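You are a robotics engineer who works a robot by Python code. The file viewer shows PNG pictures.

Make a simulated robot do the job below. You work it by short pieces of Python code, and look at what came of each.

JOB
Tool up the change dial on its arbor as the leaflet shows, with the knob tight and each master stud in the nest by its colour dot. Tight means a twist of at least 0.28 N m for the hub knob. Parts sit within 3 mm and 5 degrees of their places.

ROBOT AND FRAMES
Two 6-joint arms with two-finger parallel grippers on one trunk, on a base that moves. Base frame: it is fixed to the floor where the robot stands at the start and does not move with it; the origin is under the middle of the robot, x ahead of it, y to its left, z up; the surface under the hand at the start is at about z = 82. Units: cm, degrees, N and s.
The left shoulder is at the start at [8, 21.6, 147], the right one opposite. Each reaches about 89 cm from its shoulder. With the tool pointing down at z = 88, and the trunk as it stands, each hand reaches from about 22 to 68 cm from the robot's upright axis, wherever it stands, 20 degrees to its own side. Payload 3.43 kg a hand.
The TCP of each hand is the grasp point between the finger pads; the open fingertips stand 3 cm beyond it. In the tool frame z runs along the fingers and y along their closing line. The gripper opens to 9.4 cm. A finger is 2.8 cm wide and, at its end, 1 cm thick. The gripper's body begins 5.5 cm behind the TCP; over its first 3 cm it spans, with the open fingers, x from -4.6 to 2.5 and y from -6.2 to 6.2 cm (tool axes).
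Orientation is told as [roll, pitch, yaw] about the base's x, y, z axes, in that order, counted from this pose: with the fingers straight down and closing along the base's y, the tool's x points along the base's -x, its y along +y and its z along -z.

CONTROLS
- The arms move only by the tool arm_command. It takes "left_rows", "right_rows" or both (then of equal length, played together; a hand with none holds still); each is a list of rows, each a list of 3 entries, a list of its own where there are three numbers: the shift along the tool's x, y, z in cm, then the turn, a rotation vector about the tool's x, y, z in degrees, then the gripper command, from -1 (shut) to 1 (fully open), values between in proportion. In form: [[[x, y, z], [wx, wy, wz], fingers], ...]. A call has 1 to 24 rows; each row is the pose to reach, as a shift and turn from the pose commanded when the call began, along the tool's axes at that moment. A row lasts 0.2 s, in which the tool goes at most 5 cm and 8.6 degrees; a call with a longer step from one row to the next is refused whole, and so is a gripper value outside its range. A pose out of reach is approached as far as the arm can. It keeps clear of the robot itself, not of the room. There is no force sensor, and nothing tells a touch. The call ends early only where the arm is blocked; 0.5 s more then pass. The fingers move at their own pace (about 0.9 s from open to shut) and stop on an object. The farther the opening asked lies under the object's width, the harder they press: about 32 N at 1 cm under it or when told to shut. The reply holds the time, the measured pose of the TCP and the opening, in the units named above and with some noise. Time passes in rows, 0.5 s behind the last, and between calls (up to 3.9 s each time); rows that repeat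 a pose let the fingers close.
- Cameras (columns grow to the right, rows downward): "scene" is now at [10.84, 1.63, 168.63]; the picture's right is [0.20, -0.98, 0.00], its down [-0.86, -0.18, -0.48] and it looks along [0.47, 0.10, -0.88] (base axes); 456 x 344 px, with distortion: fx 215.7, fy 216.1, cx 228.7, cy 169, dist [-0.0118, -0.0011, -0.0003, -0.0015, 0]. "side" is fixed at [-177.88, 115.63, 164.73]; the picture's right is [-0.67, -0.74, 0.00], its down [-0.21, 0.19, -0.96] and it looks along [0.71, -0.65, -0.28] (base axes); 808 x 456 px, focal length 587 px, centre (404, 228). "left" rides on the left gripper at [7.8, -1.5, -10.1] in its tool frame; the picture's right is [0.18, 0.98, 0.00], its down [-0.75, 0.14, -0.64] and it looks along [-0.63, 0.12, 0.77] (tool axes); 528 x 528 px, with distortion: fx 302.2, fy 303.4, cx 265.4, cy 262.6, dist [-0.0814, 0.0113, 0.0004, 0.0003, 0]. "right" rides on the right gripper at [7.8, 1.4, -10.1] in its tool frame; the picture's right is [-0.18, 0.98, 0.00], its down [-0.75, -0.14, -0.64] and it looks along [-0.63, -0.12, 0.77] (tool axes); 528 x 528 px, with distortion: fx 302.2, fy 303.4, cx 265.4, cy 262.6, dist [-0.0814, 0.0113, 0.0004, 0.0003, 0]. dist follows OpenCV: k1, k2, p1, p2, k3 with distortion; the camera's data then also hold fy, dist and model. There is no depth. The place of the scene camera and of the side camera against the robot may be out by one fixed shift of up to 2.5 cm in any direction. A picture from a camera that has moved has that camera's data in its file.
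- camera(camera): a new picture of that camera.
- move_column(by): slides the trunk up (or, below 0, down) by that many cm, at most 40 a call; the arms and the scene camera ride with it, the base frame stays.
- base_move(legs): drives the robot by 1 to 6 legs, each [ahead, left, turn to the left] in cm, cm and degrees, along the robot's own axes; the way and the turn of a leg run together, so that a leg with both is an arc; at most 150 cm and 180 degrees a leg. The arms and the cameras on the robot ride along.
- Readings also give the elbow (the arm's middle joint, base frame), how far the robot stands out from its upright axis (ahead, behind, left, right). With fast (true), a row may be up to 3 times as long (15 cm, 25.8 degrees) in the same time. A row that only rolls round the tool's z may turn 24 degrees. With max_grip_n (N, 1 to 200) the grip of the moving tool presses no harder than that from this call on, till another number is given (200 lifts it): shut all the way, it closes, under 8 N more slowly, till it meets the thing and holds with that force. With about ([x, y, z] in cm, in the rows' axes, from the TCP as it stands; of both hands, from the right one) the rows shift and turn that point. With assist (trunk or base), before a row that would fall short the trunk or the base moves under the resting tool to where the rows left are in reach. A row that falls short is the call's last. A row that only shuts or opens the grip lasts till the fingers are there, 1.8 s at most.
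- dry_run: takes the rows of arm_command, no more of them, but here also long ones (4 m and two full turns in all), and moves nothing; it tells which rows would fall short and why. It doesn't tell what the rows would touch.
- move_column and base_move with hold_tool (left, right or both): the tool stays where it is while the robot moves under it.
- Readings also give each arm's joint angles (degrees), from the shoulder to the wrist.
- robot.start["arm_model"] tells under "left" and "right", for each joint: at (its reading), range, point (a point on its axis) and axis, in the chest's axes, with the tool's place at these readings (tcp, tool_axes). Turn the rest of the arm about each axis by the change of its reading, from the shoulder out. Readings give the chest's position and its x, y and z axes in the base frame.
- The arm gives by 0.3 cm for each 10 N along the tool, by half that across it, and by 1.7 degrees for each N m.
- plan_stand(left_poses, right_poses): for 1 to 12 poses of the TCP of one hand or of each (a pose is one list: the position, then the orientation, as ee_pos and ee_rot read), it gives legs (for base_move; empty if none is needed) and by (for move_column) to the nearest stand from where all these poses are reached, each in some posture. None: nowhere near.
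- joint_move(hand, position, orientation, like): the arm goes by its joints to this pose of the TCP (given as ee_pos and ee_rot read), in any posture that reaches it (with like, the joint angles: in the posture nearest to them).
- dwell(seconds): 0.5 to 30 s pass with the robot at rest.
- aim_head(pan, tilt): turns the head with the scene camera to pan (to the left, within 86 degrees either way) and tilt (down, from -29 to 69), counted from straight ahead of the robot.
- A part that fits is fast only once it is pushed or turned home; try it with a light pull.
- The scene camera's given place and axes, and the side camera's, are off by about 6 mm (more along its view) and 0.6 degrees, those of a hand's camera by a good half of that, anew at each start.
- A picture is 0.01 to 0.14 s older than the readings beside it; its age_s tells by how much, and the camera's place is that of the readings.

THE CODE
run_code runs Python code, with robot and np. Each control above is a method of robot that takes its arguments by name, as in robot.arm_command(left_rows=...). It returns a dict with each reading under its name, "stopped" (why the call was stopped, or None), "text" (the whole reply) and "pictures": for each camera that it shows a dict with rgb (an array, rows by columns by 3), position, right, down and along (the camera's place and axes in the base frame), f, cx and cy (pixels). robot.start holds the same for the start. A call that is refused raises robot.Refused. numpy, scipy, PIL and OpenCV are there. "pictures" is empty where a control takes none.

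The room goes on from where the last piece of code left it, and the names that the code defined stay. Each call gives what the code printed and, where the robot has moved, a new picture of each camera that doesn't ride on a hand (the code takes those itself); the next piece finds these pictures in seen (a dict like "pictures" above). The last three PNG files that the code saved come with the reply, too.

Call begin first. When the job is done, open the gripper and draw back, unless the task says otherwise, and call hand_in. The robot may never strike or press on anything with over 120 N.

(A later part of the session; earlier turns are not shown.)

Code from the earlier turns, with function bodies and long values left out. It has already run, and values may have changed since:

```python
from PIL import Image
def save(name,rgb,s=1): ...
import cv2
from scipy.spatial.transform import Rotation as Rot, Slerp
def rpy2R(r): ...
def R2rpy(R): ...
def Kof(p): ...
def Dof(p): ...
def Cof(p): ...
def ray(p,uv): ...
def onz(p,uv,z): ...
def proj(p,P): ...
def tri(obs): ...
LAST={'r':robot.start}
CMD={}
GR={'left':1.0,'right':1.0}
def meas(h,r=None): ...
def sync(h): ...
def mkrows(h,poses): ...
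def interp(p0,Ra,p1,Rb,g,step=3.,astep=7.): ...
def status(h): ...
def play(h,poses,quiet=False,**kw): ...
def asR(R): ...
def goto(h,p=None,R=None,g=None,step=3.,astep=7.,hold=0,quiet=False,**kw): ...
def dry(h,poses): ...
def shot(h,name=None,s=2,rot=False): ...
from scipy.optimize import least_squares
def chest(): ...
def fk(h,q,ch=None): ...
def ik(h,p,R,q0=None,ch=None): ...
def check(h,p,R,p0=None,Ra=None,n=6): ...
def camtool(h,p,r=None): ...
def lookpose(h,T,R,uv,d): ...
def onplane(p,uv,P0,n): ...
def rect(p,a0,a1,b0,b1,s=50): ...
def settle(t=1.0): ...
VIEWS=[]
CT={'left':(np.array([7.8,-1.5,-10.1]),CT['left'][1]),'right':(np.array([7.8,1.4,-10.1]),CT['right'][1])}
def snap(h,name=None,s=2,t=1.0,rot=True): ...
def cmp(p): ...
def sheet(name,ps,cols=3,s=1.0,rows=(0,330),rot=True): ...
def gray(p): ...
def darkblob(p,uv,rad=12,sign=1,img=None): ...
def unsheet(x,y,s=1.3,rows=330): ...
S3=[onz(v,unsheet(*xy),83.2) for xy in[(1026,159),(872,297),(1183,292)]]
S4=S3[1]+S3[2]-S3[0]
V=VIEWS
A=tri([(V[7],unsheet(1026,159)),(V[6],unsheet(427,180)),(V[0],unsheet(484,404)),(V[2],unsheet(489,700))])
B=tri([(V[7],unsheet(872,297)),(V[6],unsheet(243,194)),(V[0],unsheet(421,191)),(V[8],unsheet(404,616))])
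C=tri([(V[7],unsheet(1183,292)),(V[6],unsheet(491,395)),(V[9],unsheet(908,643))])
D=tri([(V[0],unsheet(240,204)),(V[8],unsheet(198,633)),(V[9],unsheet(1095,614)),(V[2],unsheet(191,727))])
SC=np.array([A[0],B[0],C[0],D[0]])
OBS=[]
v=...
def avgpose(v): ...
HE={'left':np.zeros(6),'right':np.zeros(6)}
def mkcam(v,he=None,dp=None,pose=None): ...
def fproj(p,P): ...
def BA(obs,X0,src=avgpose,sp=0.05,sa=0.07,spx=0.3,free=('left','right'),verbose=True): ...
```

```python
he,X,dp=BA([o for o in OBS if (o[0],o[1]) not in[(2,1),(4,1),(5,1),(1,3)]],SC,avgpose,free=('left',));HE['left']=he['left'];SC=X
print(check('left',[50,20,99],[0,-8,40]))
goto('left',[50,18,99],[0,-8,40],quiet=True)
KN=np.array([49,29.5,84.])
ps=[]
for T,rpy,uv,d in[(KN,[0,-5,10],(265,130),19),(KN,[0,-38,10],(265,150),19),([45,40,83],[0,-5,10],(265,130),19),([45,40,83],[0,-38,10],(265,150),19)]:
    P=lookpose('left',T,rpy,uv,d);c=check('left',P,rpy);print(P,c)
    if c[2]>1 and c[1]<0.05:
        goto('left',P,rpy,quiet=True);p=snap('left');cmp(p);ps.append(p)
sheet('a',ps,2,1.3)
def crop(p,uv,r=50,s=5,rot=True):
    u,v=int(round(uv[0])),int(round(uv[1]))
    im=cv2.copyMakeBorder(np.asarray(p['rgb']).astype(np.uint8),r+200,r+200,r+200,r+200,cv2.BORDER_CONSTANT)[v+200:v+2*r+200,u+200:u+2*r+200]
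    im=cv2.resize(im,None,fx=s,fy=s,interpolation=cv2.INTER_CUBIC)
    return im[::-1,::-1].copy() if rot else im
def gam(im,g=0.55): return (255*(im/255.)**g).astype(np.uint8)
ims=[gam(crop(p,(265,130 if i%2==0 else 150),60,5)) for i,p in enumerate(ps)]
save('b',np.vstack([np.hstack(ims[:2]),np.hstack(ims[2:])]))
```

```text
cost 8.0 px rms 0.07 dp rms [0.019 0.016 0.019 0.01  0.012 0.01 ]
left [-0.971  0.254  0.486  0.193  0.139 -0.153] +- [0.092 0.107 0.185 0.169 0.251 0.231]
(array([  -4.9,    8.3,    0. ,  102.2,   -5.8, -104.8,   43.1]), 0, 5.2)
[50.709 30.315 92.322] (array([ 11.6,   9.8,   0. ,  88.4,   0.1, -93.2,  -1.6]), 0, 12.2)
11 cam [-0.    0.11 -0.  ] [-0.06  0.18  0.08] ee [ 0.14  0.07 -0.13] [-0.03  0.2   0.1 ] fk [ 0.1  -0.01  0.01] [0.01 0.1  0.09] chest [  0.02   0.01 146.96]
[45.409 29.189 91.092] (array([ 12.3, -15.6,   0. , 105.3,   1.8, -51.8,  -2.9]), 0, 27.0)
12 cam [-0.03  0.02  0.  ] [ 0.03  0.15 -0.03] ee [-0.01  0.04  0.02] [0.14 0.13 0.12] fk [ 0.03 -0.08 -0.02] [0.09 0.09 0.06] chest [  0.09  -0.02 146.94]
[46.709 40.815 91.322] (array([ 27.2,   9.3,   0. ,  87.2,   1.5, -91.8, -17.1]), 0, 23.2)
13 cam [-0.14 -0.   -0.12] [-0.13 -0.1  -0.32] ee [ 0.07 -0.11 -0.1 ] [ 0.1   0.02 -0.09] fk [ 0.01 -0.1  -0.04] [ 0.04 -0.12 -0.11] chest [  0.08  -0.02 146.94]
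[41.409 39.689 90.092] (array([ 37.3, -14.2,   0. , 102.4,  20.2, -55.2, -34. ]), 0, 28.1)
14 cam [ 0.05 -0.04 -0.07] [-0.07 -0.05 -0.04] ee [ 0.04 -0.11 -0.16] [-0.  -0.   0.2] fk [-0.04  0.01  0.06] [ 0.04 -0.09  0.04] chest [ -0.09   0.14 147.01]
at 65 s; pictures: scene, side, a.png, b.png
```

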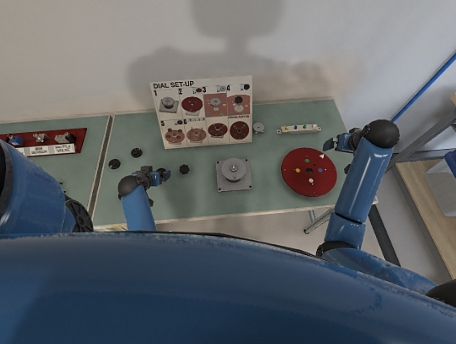

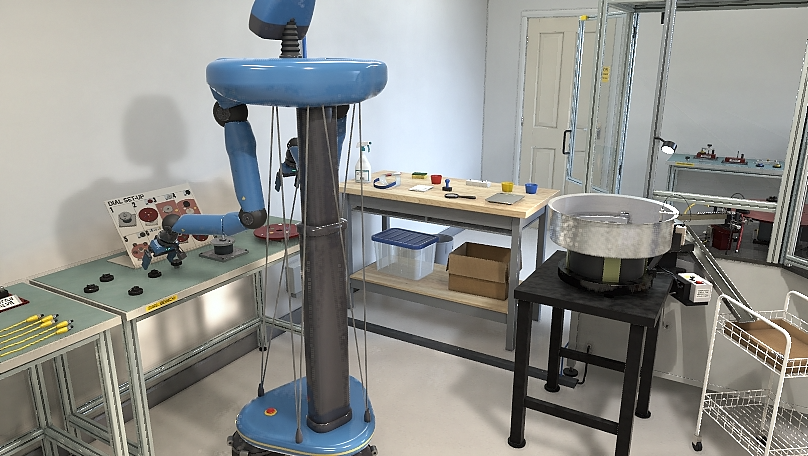

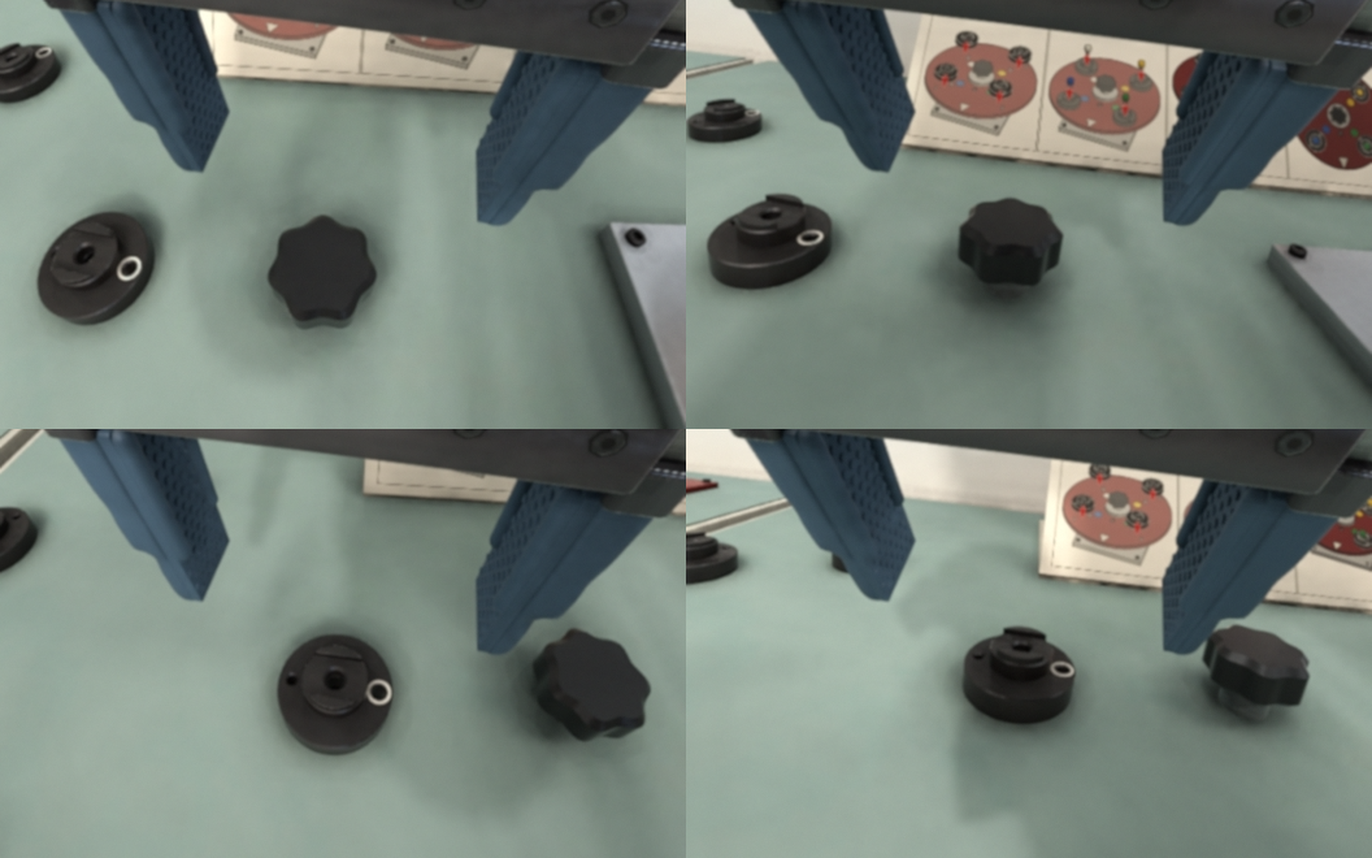

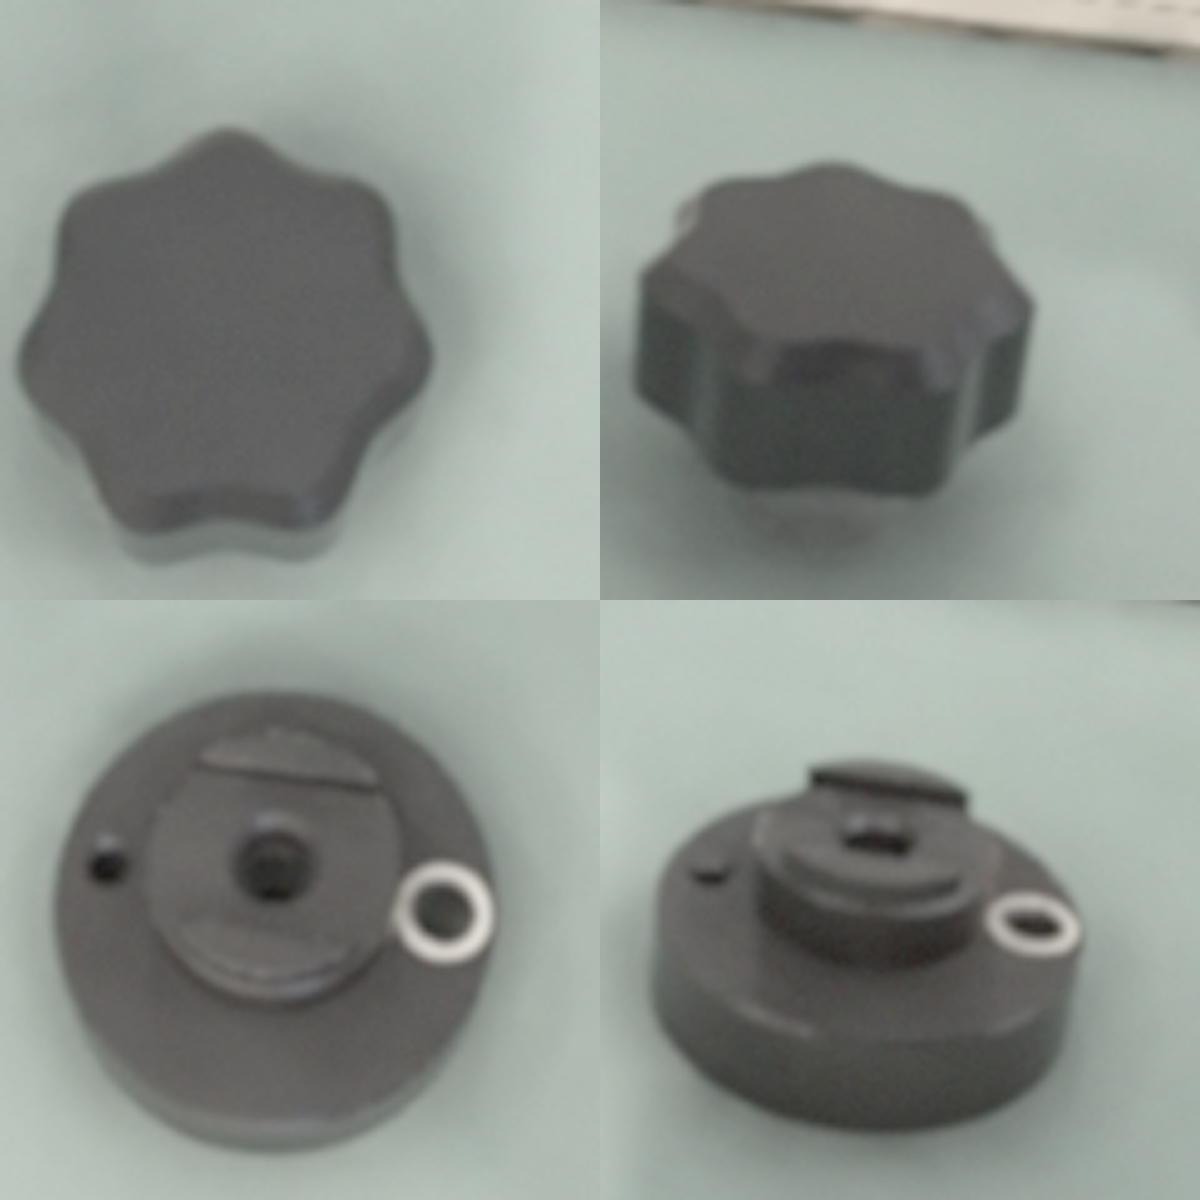

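```python
goto('left',[42,42,99],[0,-10,10],quiet=True)
DL=np.array([57.5,-24.,85.])
ps=[]
for rpy,uv,d in[([0,-12,0],(265,130),29),([0,-8,50],(265,130),26),([0,-5,100],(265,120),26),([0,0,140],(265,110),25),([0,-8,-40],(265,130),25),([0,-4,-100],(265,120),25)]:
    P=lookpose('right',DL,rpy,uv,d);c=check('right',P,rpy);print(P,c)
    if c[2]>1 and c[1]<0.05:
        goto('right',P,rpy,quiet=True);p=snap('right');cmp(p);ps.append(p)
sheet('a',ps,2,1.3)
```

```text
[ 53.575 -23.899 102.283] (array([   3.4,   12. ,    0. ,  102.8,    0.7, -102.9,   -3.1]), 0, 12.1)
15 cam [ 0.06  0.01 -0.07] [ 0.18  0.11 -0.21] ee [-0.05 -0.04 -0.14] [ 0.2  -0.   -0.06] fk [-0.16  0.05 -0.02] [ 0.21  0.07 -0.09] chest [ -0.11   0.13 147.01]
[ 56.587 -25.172  99.78 ] (array([   7.2,   19.9,    0. ,   87.3,    6.9, -102.8,  -55.4]), 0, 12.2)
16 cam [-0.05 -0.08 -0.14] [-0.04  0.06 -0.2 ] ee [-0.2  -0.03 -0.22] [ 0.   0.  -0.1] fk [-0.27  0.02 -0.12] [ 0.04  0.06 -0.11] chest [ -0.11   0.14 147.01]
[ 57.687 -24.023 100.087] (array([   4.9,   25.1,    0. ,   80.1,    5. , -106.4, -103.6]), 0, 8.6)
17 cam [-0.12  0.11 -0.15] [ 0.06  0.16 -0.18] ee [ 0.02 -0.17 -0.24] [ 0.18  0.13 -0.19] fk [-0.23  0.02 -0.07] [ 0.18  0.27 -0.16] chest [ -0.1    0.13 147.01]
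[ 56.078 -22.355  99.23 ] (array([   1.1,   21.4,    0. ,   84.5,   -0. , -105.8, -141.1]), 0, 8.5)
18 cam [-0.05 -0.05 -0.16] [ 0.01  0.07 -0.3 ] ee [-0.14 -0.02 -0.1 ] [ 0.05  0.22 -0.2 ] fk [-0.23  0.06 -0.04] [ 0.01  0.2  -0.1 ] chest [ -0.1    0.13 147.01]
[ 56.607 -23.389  98.869] (array([   0.1,   18.5,    0. ,   87.7,   -5.2, -100. ,   38.7]), 0, 10.5)
19 cam [-0.13  0.07 -0.11] [-0.02  0.12 -0.06] ee [-0.05  0.01 -0.09] [ 0.08 -0.06 -0.19] fk [-0.3   0.03 -0.03] [ 0.04  0.08 -0.21] chest [ -0.1    0.13 147.01]
[ 57.185 -24.479  99.139] (array([   1.9,   23.6,    0. ,   80.7,   -4.1, -104.9,   97.1]), 0, 10.1)
20 cam [-0.01  0.04 -0.07] [0.14 0.08 0.04] ee [ 0.06 -0.09 -0.12] [0.12 0.08 0.09] fk [-0.21  0.11 -0.02] [0.11 0.07 0.07] chest [ -0.1    0.14 147.01]
at 87 s; pictures: scene, side, a.png
```

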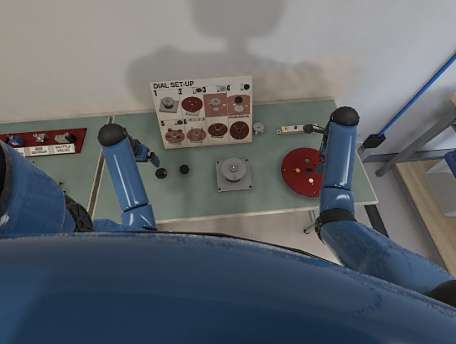

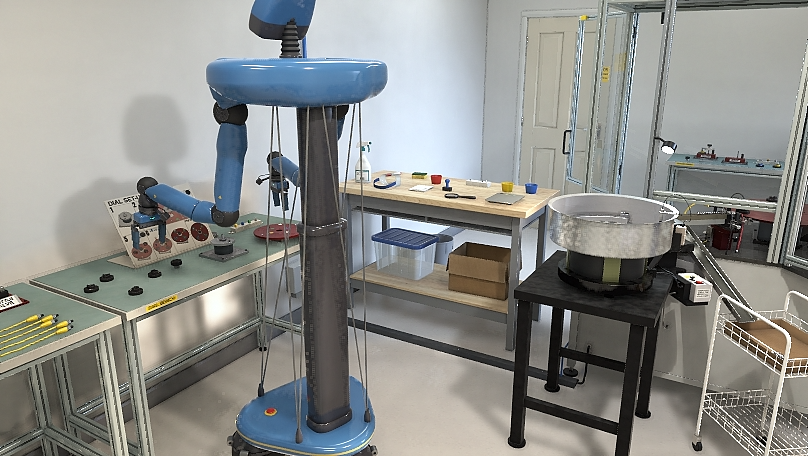

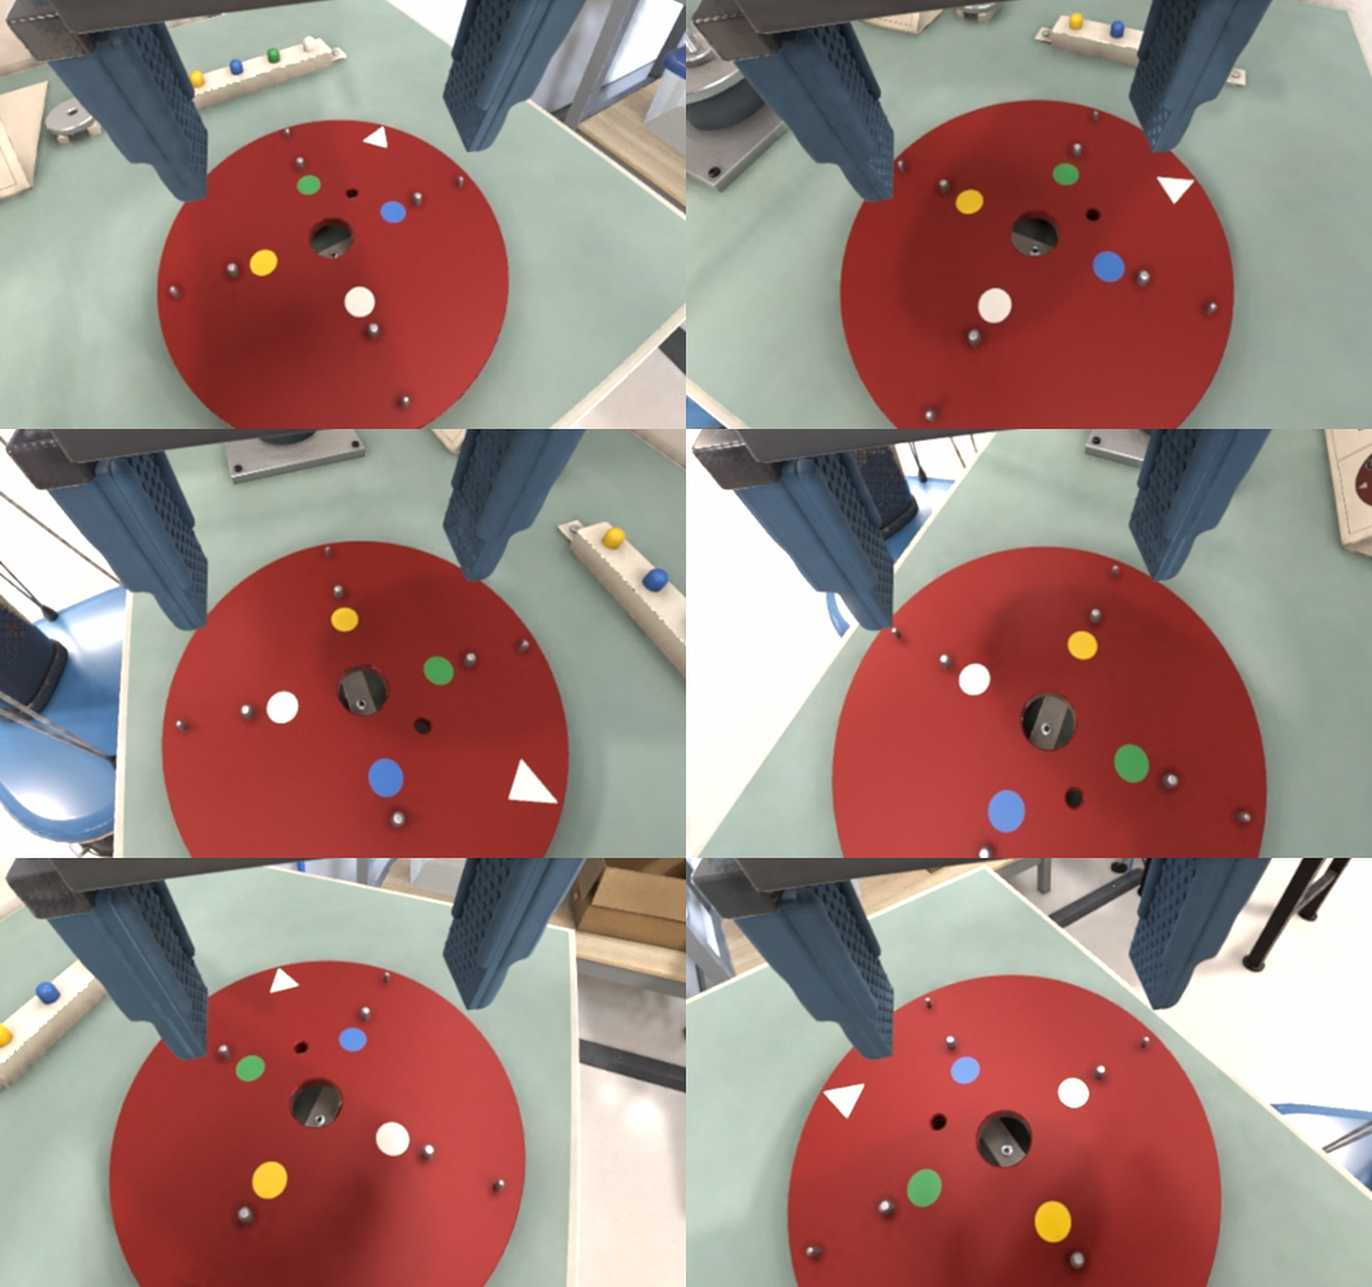

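```python
ps=[]
goto('right',[55,-24,100],[0,-8,-20],quiet=True)
for T,rpy,uv,d in[(DL,[22,-15,0],(230,130),26),(DL,[-22,-15,0],(300,130),26),(DL,[0,-35,5],(265,130),27),(DL-[0,0,1],[0,-58,10],(265,150),30)]:
    P=lookpose('right',T,rpy,uv,d);c=check('right',P,rpy);print(P,c,'cam',P+rpy2R(rpy)@CT['right'][0])
    if c[2]>1 and c[1]<0.05:
        goto('right',P,rpy,quiet=True);p=snap('right');cmp(p);ps.append(p)
sheet('a',ps,2,1.3)
save('b',ps[-1]['rgb'][::-1,::-1][230:],2.6)
```

```text
[ 54.808 -27.065  99.415] (array([ 17.5,  14.2,   0. ,  91.3,  25.6, -97.4, -15.3]), 0, 14.5) cam [ 44.714 -29.55  106.948]
21 cam [-0.01  0.1  -0.02] [-0.01  0.29 -0.22] ee [-0.17 -0.01 -0.05] [ 0.   0.2 -0.2] fk [-0.29  0.01 -0.18] [ 0.03  0.22 -0.22] chest [ -0.05   0.03 146.89]
[ 53.823 -21.05   99.199] (array([-11.3,  10.6,   0. ,  96.1, -24.6, -95.9,   9.3]), 0, 18.7) cam [ 44.001 -15.969 105.719]
22 cam [-0.09  0.23 -0.09] [-0.08 -0.17 -0.14] ee [-0.12  0.01  0.01] [-0.19 -0.2  -0.25] fk [-0.23  0.06 -0.05] [-0.09 -0.2  -0.07] chest [ -0.05   0.02 146.89]
[ 48.723 -24.77   98.122] (array([  8.3,  -9.4,   0. , 113.9,   8. , -70.4, -13.6]), 0, 23.0) cam [ 36.465 -24.437 101.922]
23 cam [-0.04  0.15 -0.01] [-0.    0.16  0.01] ee [-0.06  0.11 -0.26] [0.07 0.11 0.06] fk [-0.03 -0.09 -0.01] [0.03 0.06 0.11] chest [  0.06  -0.05 146.98]
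[ 41.158 -26.424  91.83 ] (array([ 25.9, -25.9,   0. , 104.2,  52.7, -38.7, -66.7]), 0, 33.1) cam [ 28.409 -27.251  90.567]
24 cam [1.46 0.3  1.41] [-0.72  5.21 -1.2 ] ee [1.43 0.28 1.36] [-0.68  5.16 -1.05] fk [1.46 0.15 1.35] [-0.69  5.14 -1.15] chest [  0.05  -0.06 146.98]
at 100 s; pictures: scene, side, a.png, b.png
```

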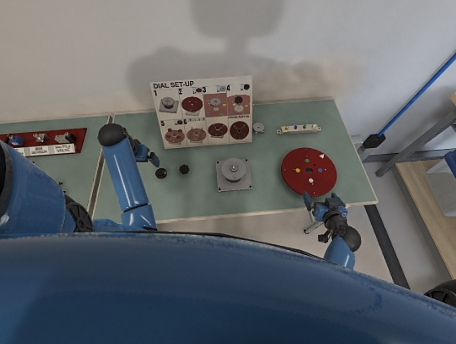

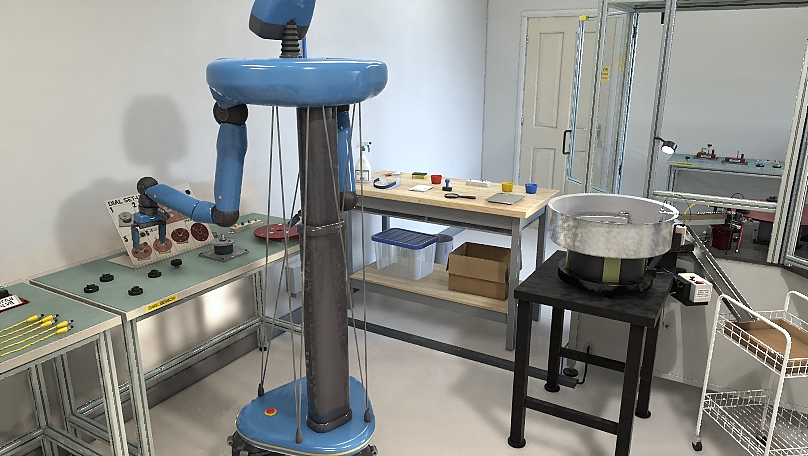

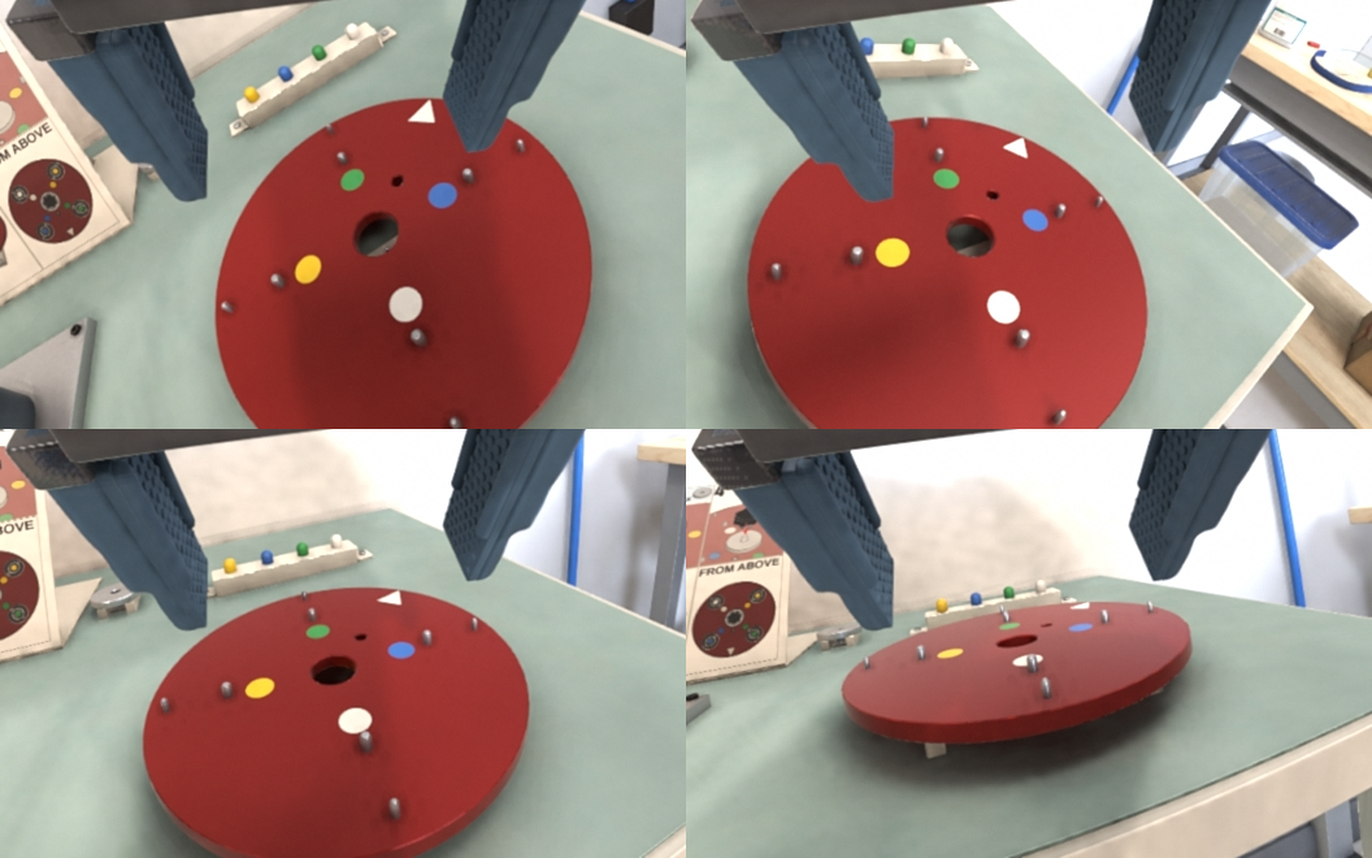

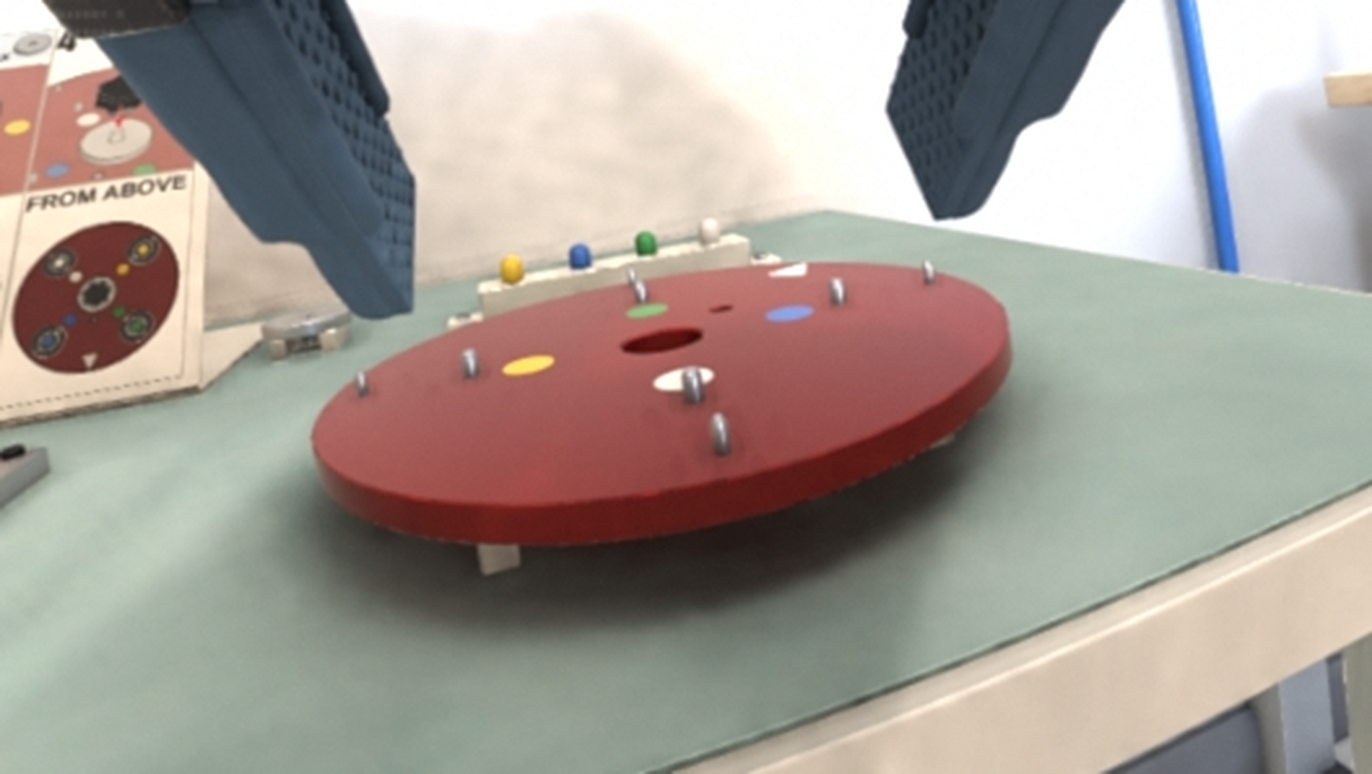

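```python
print(LAST['r']['text'])
def classes(p):
    im=np.asarray(p['rgb']).astype(float);R,G,B=im[...,0],im[...,1],im[...,2]
    return R,G,B
def dotblob(p,uv,rad=22):
    # green-channel blob on the red dial, with centroid by soft mask
    R,G,B=classes(p)
    u,v=int(round(uv[0])),int(round(uv[1]))
    if u<3 or v<3 or u>524 or v>524: return None
    g=cv2.copyMakeBorder(0.299*R+0.587*G+0.114*B+0.8*(G-R)*0+0.0,rad,rad,rad,rad,cv2.BORDER_REPLICATE)
    g=cv2.copyMakeBorder(G,rad,rad,rad,rad,cv2.BORDER_REPLICATE)[v:v+2*rad+1,u:u+2*rad+1]
    w=cv2.resize(g,None,fx=4,fy=4,interpolation=cv2.INTER_CUBIC)
    lo=np.percentile(w,30);c=w[4*rad-20:4*rad+24,4*rad-20:4*rad+24];hi=np.percentile(c,80)
    if hi-lo<30: return None
    m=(w>(lo+hi)/2).astype(np.uint8);m=cv2.morphologyEx(m,cv2.MORPH_OPEN,np.ones((5,5),np.uint8))
    n,lab,st,ce=cv2.connectedComponentsWithStats(m)
    if n<2: return None
    i=1+np.argmin([np.linalg.norm(ce[j]-4*rad)/np.sqrt(st[j,4]) for j in range(1,n)])
    cs,_=cv2.findContours((lab==i).astype(np.uint8),cv2.RETR_EXTERNAL,cv2.CHAIN_APPROX_NONE)
    return (cs[0][:,0]+.5)/4-.5+[u-rad,v-rad]
def fitcirc(P):
    A=np.c_[2*P[:,:2],np.ones(len(P))];s=np.linalg.lstsq(A,(P[:,:2]**2).sum(1),rcond=None)[0]
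    r=np.sqrt(s[2]+s[0]**2+s[1]**2);return s[:2],r,np.std(np.linalg.norm(P[:,:2]-s[:2],axis=1))
def dotcenter(c,X,rad=22):
    ct=dotblob(c,proj(c,X),rad)
    if ct is None: return None
    P=onz(c,ct,X[2]);xy,r,sd=fitcirc(P)
    return proj(c,[xy[0],xy[1],X[2]]),r,sd
V=VIEWS
picks={'y':[(15,263,262),(17,344,619),(19,270,1180),(20,1052,1221)],'g':[(15,308,184),(17,438,670),(19,250,1067),(20,924,1187)],'b':[(15,392,211),(17,385,777),(19,352,1039),(20,965,1070)],'w':[(15,359,301),(17,282,707),(19,392,1139),(20,1073,1092)]}
DOT=np.array([tri([(V[i],unsheet(x,y)) for i,x,y in picks[k]])[0] for k in 'ygbw']);print(DOT)
OB2=[]
for v in V[15:25]:
    for k,X in enumerate(DOT):
        d=dotcenter(v,X)
        if d: 
            print(v['id'],k,d[0].round(1),round(d[1],3),round(d[2],3),end=' | ')
            if d[2]<0.03: OB2.append((v['id'],k,d[0]))
    print()
he,DOT,dp=BA(OB2,DOT,free=('right',));print(DOT)
```

```text
time: 99.5
left_ee_pos: [42.08, 41.81, 98.93]
left_ee_rot: [0.0, -10.1, 10.0]
left_opening: 9.41
left_joint angles: [33.0, 2.8, 0.0, 108.6, 4.0, -102.1, -21.8]
left_elbow: [12.48, 24.62, 110.98]
right_ee_pos: [42.59, -26.14, 93.19]
right_ee_rot: [0.3, -52.8, 8.7]
right_opening: 9.41
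right_joint angles: [21.2, -24.1, 0.0, 108.4, 36.9, -41.8, -48.4]
right_elbow: [-2.57, -17.53, 112.15]
trunk travel left (down, up): [-80.1, 3.9]
robot x, y, heading: [0.19, -0.03, -0.2]
stands out: [46.6, 33.2, 48.3, 34.5]
chest position: [0.05, -0.06, 146.98]
chest axes: [[1.0, 0.0, -0.0001], [0.0, 1.0, 0.0], [0.0001, 0.0, 1.0]]
head pan, tilt: [11.7, 61.5]
[[ 57.822 -18.776  85.501]
 [ 63.578 -22.531  85.604]
 [ 59.844 -28.273  85.56 ]
 [ 54.077 -24.545  85.499]]
15 0 [324.7 127.7] 0.909 0.009 | 15 1 [289.8 187.3] 0.91 0.009 | 15 2 [224.9 166.6] 0.904 0.008 | 15 3 [250.6  97.5] 0.913 0.007 | 
16 0 [309.2 174.4] 0.908 0.007 | 16 1 [235.1 195.6] 0.9 0.009 | 16 2 [202.1 124.7] 0.903 0.007 | 16 3 [289.8  94.8] 0.91 0.006 | 
17 0 [262.2 183.2] 0.91 0.008 | 17 1 [189.9 143.8] 0.901 0.007 | 17 2 [230.6  61.5] 0.9 0.006 | 17 3 [310.  115.6] 0.916 0.007 | 
18 0 [222.2 163.3] 0.905 0.007 | 18 1 [184.5  72.5] 0.899 0.005 | 18 2 [280.9  35.8] 0.898 0.005 | 18 3 [305.4 137.1] 0.914 0.008 | 
19 0 [319.9  82.1] 0.9 0.006 | 19 1 [334.9 167.9] 0.901 0.007 | 19 2 [255.9 190. ] 0.902 0.009 | 19 3 [225.2 113.7] 0.909 0.007 | 
20 0 [245.1  50.1] 0.902 0.006 | 20 1 [344.   76.1] 0.895 0.006 | 20 2 [312.5 166.4] 0.897 0.006 | 20 3 [229.3 149. ] 0.926 0.007 | 
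21 0 [290.4 122.6] 0.908 0.008 | 21 1 [256.3 191.3] 0.907 0.011 | 21 2 [187.  179.4] 0.903 0.008 | 21 3 [215.3  95.6] 0.911 0.007 | 
22 0 [368.3 135.5] 0.899 0.007 | 22 1 [327.  192.2] 0.897 0.012 | 22 2 [258.6 160.3] 0.896 0.011 | 22 3 [282.9  93.6] 0.916 0.007 | 
23 0 [327.4 130.5] 0.909 0.01 | 23 1 [282.7 173.8] 0.902 0.014 | 23 2 [218.6 159.5] 0.91 0.017 | 23 3 [254.2 105.4] 0.911 0.009 | 
24 0 [324.1 157. ] 0.934 0.033 | 24 1 [278.5 177.9] 0.996 0.07 | 24 2 [223.6 177. ] 0.961 0.047 | 24 3 [266.7 151.4] 0.791 0.215 | 
cost 3.0 px rms 0.05 dp rms [0.017 0.017 0.009 0.008 0.008 0.006]
right [ 0.064 -0.19   0.197  0.119  0.026  0.267] +- [0.113 0.093 0.245 0.167 0.255 0.233]
[[ 57.805 -18.831  85.013]
 [ 63.622 -22.662  85.019]
 [ 59.792 -28.477  85.023]
 [ 53.977 -24.651  85.022]]
at 100 s; pictures: none, as the robot has not moved
```

```python
HE['right']=he['right']
STD=('time','left_','right_','trunk travel','robot x','stands out','chest','head pan')
def extra(r): return [l for l in r['text'].split('\n') if l.strip() and not l.startswith(STD)]
def sync(h):
    p,R=meas(h);pf,Rf=fk(h,LAST['r'][h+'_joint angles'])
    CMD[h]=((p+pf)/2,Rot.from_matrix([R,Rf]).mean().as_matrix())
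def play(h,poses,quiet=False,**kw):
    for i in range(0,len(poses),24):
        ch=poses[i:i+24]
        r=robot.arm_command(**{h+'_rows':mkrows(h,ch)},**kw)
        LAST['r']=r
        CMD[h]=(np.array(ch[-1][0],float),ch[-1][1]);GR[h]=ch[-1][2]
        ex_=extra(r)
        if ex_: print('TEXT',ex_)
        if r['stopped'] or any('short' in l for l in ex_):
            print('STOPPED',r['stopped']); status(h); settle(0.5); sync(h); raise RuntimeError('stopped')
    if not quiet: status(h)
    return True
sync('right')
goto('right',[48,-24,98],[0,-30,5]);goto('right',[46,-8,99],[0,-5,10]);goto('left',[42,44,97],[0,0,10])
FING={}
for h in('right','left'):
    FING[h]=[]
    for g in(1,0.4,-0.2,-0.7,-1):
        goto(h,g=g,hold=3,quiet=True);p=snap(h);FING[h].append(p);print(h,p['open'])
    goto(h,g=1,hold=3,quiet=True);cmp(p)
sheet('a',FING['right'],2,1.3);sheet('b',FING['left'],2,1.3)
```

```text
TEXT ["right joints allow a turn about the tool's z of: [180.0, -160.0]"]
right t 100.9 pos [ 48.01 -24.01  98.15] rot [0.2, -30.2, 4.8] open 9.41 err [ 0.01 -0.01  0.15] aerr [ 0.19 -0.18 -0.1 ] q [6.4, -8.4, 0.0, 114.4, 6.0, -76.3, -11.2] stopped None
TEXT ["right joints allow a turn about the tool's z of: [160.0, -180.0]"]
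right t 102.7 pos [46.03 -7.97 99.04] rot [-0.3, -5.0, 9.8] open 9.41 err [0.03 0.03 0.04] aerr [-0.29 -0.05 -0.23] q [-20.4, 6.5, 0.0, 104.9, -1.2, -106.5, 10.2] stopped None
TEXT ["left joints allow a turn about the tool's z of: [140.0, -190.0]"]
left t 103.6 pos [42.07 44.12 96.84] rot [0.0, -0.1, 9.9] open 9.41 err [ 0.07  0.12 -0.16] aerr [ 0.02 -0.1  -0.1 ] q [33.6, 8.8, 0.0, 98.1, 0.2, -106.9, -23.6] stopped None
TEXT ["right joints allow a turn about the tool's z of: [160.0, -180.0]"]
right 9.41
TEXT ["right joints allow a turn about the tool's z of: [160.0, -180.0]"]
right 6.61
TEXT ["right joints allow a turn about the tool's z of: [160.0, -180.0]"]
right 3.79
TEXT ["right joints allow a turn about the tool's z of: [160.0, -180.0]"]
right 1.42
TEXT ["right joints allow a turn about the tool's z of: [160.0, -180.0]"]
right 0.01
TEXT ["right joints allow a turn about the tool's z of: [160.0, -180.0]"]
29 cam [0.16 0.23 0.04] [-0.17  0.   -0.24] ee [0.07 0.14 0.08] [-0.29 -0.05 -0.23] fk [0.09 0.04 0.13] [-0.13 -0.03 -0.26] chest [  0.06  -0.05 146.98]
TEXT ["left joints allow a turn about the tool's z of: [140.0, -190.0]"]
left 9.41
TEXT ["left joints allow a turn about the tool's z of: [140.0, -190.0]"]
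left 6.58
TEXT ["left joints allow a turn about the tool's z of: [140.0, -190.0]"]
left 3.79
TEXT ["left joints allow a turn about the tool's z of: [140.0, -190.0]"]
left 1.42
TEXT ["left joints allow a turn about the tool's z of: [140.0, -190.0]"]
left 0.0
TEXT ["left joints allow a turn about the tool's z of: [140.0, -190.0]"]
34 cam [-0.    0.16 -0.07] [-0.18 -0.21 -0.03] ee [ 0.07  0.03 -0.16] [ 0.02 -0.1  -0.1 ] fk [ 0.02 -0.01 -0.04] [-0.1  -0.19  0.04] chest [  0.06  -0.05 146.98]
at 131 s; pictures: scene, side, a.png, b.png
```

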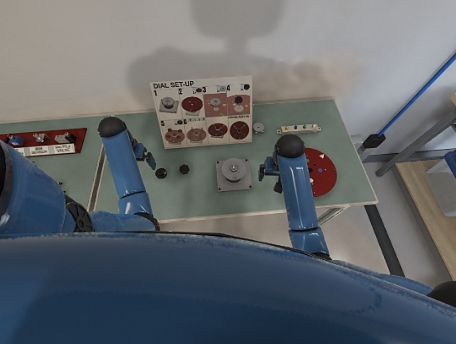

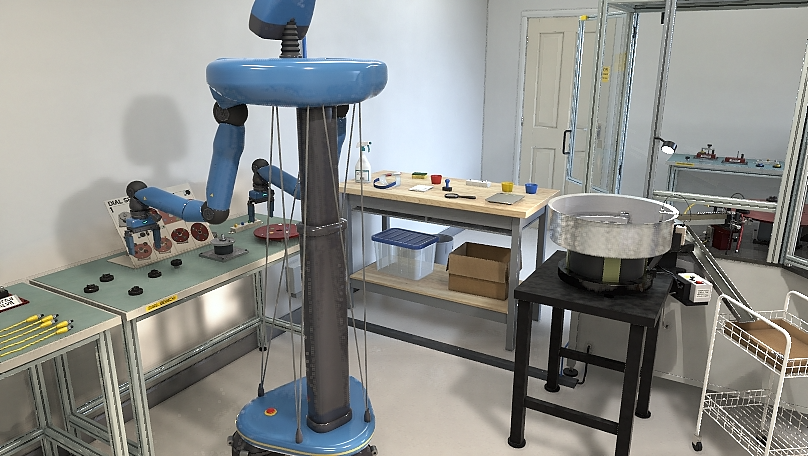

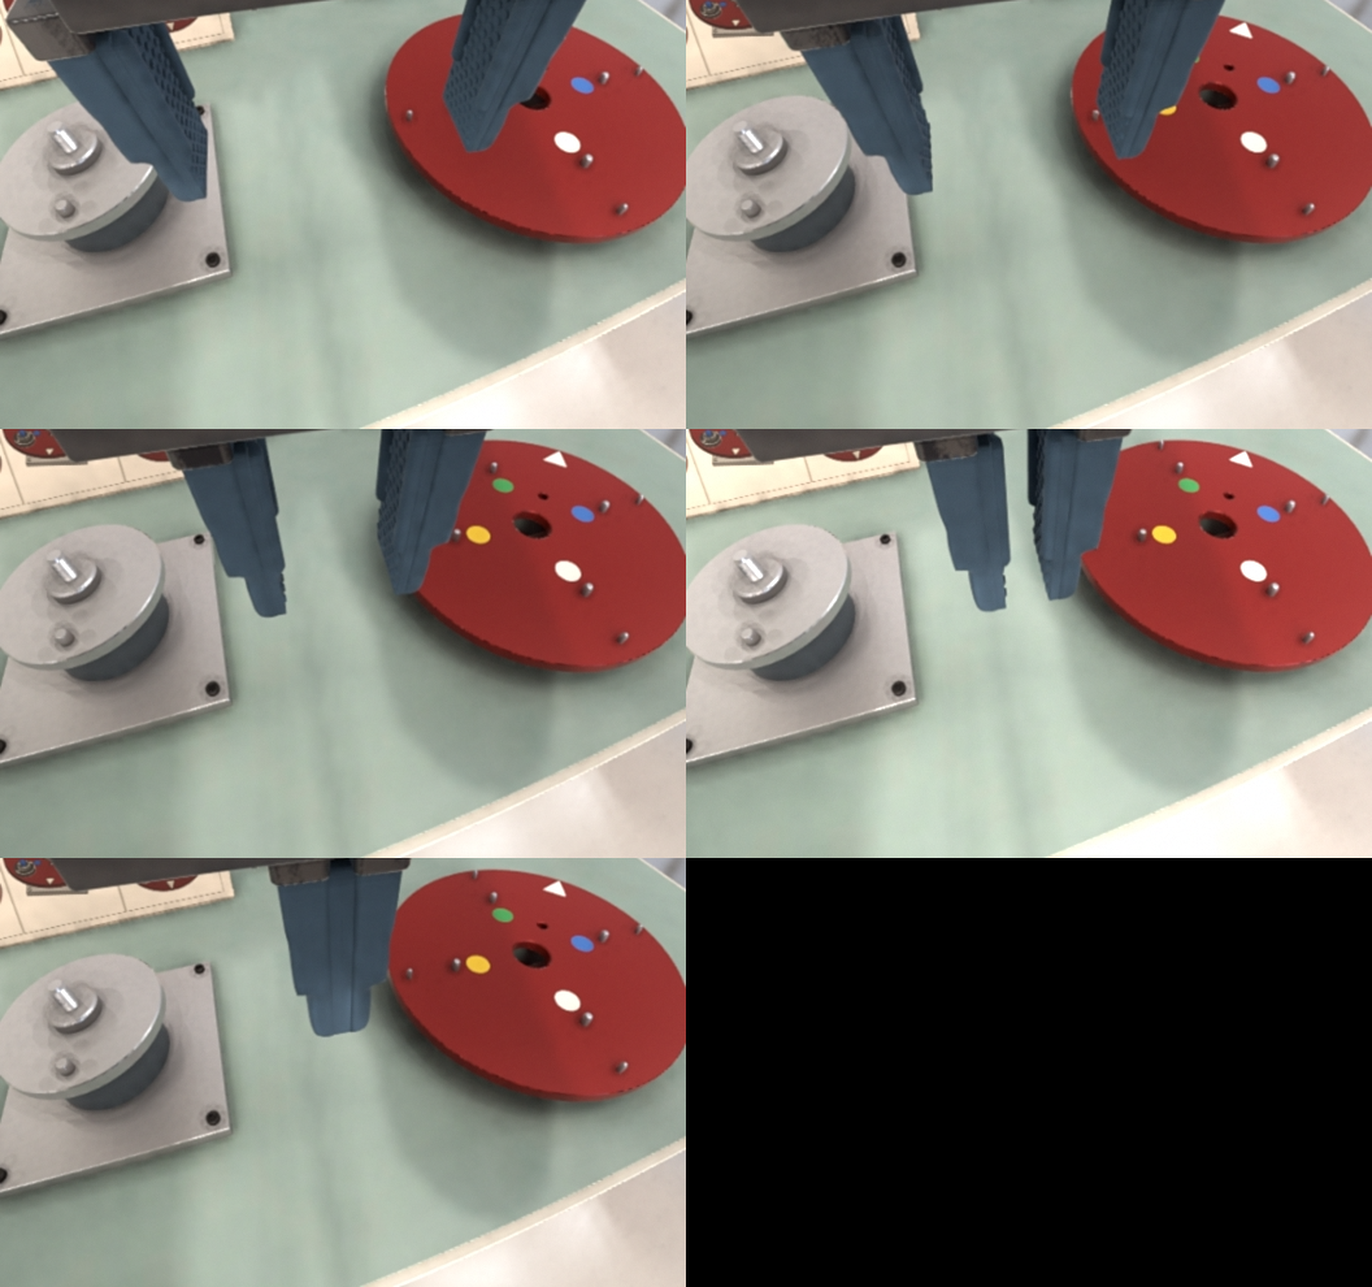

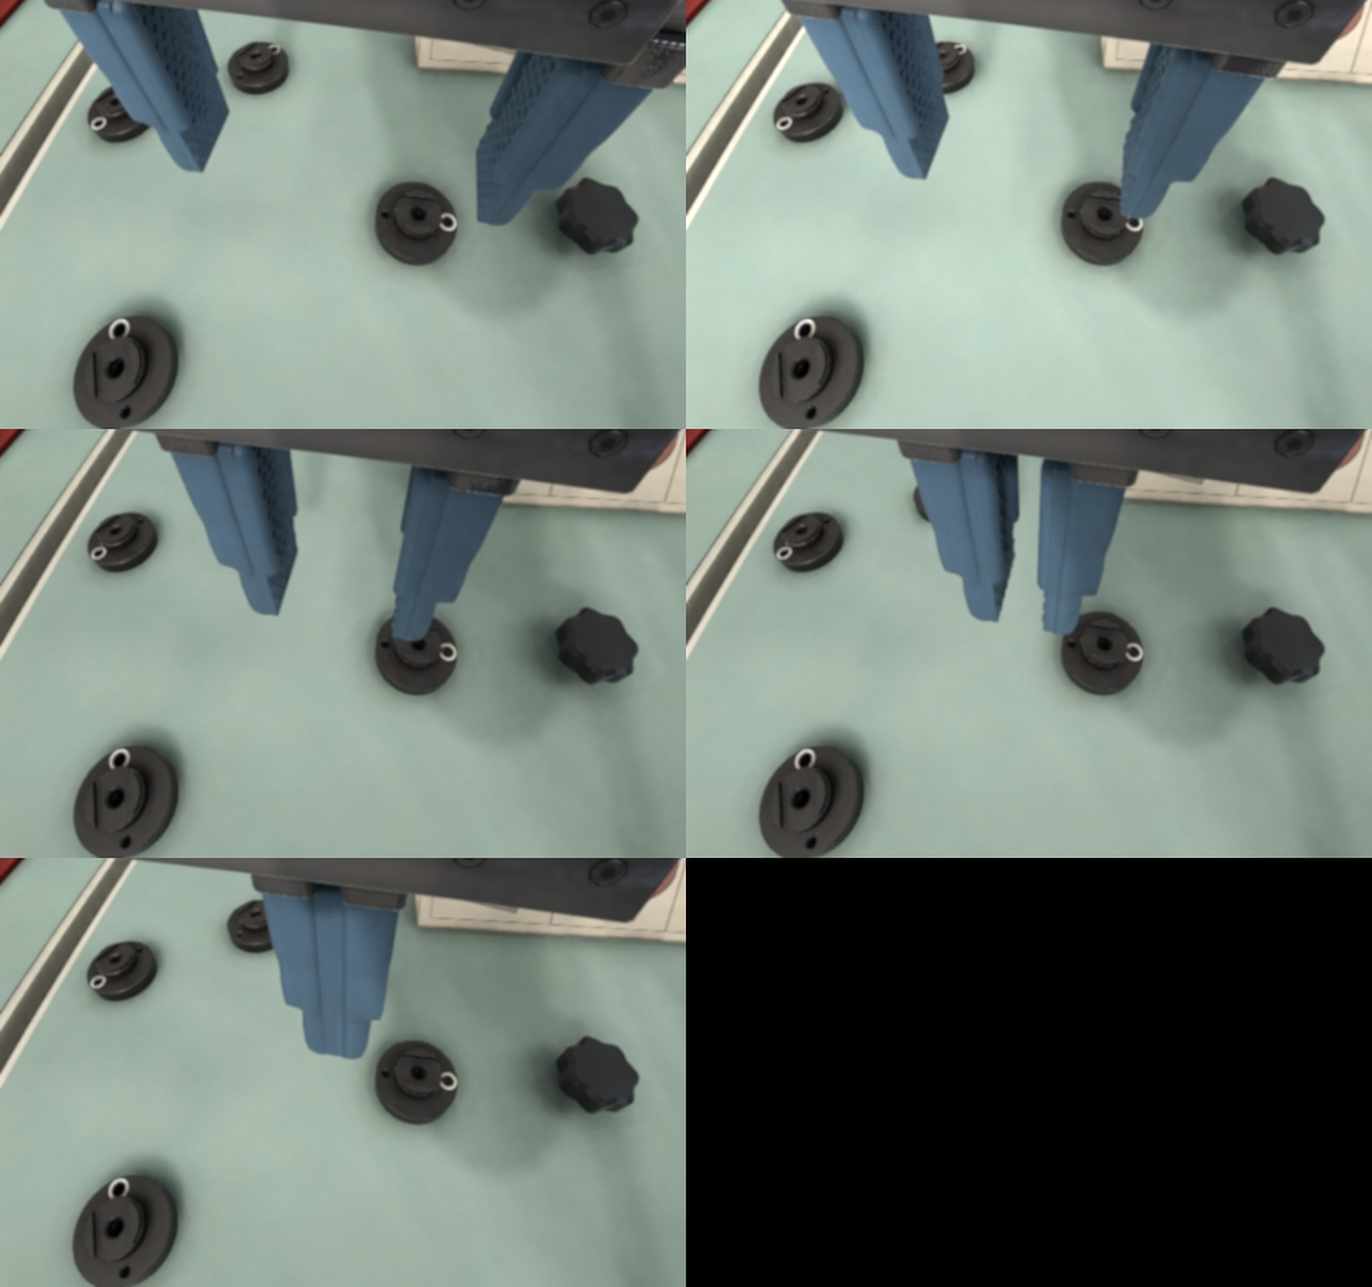

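```python
STD=STD+('left joints','right joints')
from PIL import ImageDraw
def zoom(p,u0,v0,w,h,s=8,g=1.0,grid=10,marks=(),curves=()):
    im=np.asarray(p['rgb']).astype(np.uint8)
    M=np.array([[1/s,0,u0],[0,1/s,v0]],float)
    o=cv2.warpAffine(im,M,(int(w*s),int(h*s)),flags=cv2.INTER_CUBIC|cv2.WARP_INVERSE_MAP)
    o=Image.fromarray(gam(o,g));d=ImageDraw.Draw(o)
    if grid:
        for u in range(int(np.ceil(u0/grid))*grid,int(u0+w),grid):
            d.line([((u-u0)*s,0),((u-u0)*s,8)],fill=(255,255,0));d.text(((u-u0)*s+2,8),str(u),fill=(255,255,0))
            for v in range(int(np.ceil(v0/grid))*grid,int(v0+h),grid): d.ellipse([(u-u0)*s-1,(v-v0)*s-1,(u-u0)*s+1,(v-v0)*s+1],fill=(255,255,0))
        for v in range(int(np.ceil(v0/grid))*grid,int(v0+h),grid): d.text((2,(v-v0)*s-4),str(v),fill=(255,255,0))
    for m in marks:
        x,y=(m[0]-u0)*s,(m[1]-v0)*s;d.line([(x-6,y),(x+6,y)],fill=(255,0,255));d.line([(x,y-6),(x,y+6)],fill=(255,0,255))
    for c in curves:
        for m in c:
            x,y=(m[0]-u0)*s,(m[1]-v0)*s;d.ellipse([x-1,y-1,x+1,y+1],fill=(0,255,255))
    return np.array(o)
def toolcam(h):
    v=dict(FING[h][0]);return mkcam(v,pose=(np.zeros(3),np.eye(3)))
rows=[]
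for h,v in(('left',FING['left'][0]),('right',VIEWS[23])):
    tc=toolcam(h);row=[]
    for sy in(-1,1):
        pts=proj(tc,[[1.4,sy*4.7,3],[-1.4,sy*4.7,3],[0,sy*4.7,3]]);print(h,sy,pts.round(1).tolist())
        c=pts.mean(0);row.append(zoom(v,round(c[0])-40,round(c[1])-40,80,80,8,marks=pts))
    rows.append(np.hstack(row))
save('a',np.vstack(rows))
```

```text
left -1 [[161.8, 157.9], [162.8, 213.8], [162.3, 187.5]]
left 1 [[368.8, 195.2], [347.6, 243.3], [357.7, 220.6]]
right -1 [[170.4, 210.6], [189.7, 254.7], [180.5, 233.8]]
right 1 [[365.7, 176.5], [364.8, 227.3], [365.3, 203.4]]
at 131 s; pictures: a.png
```

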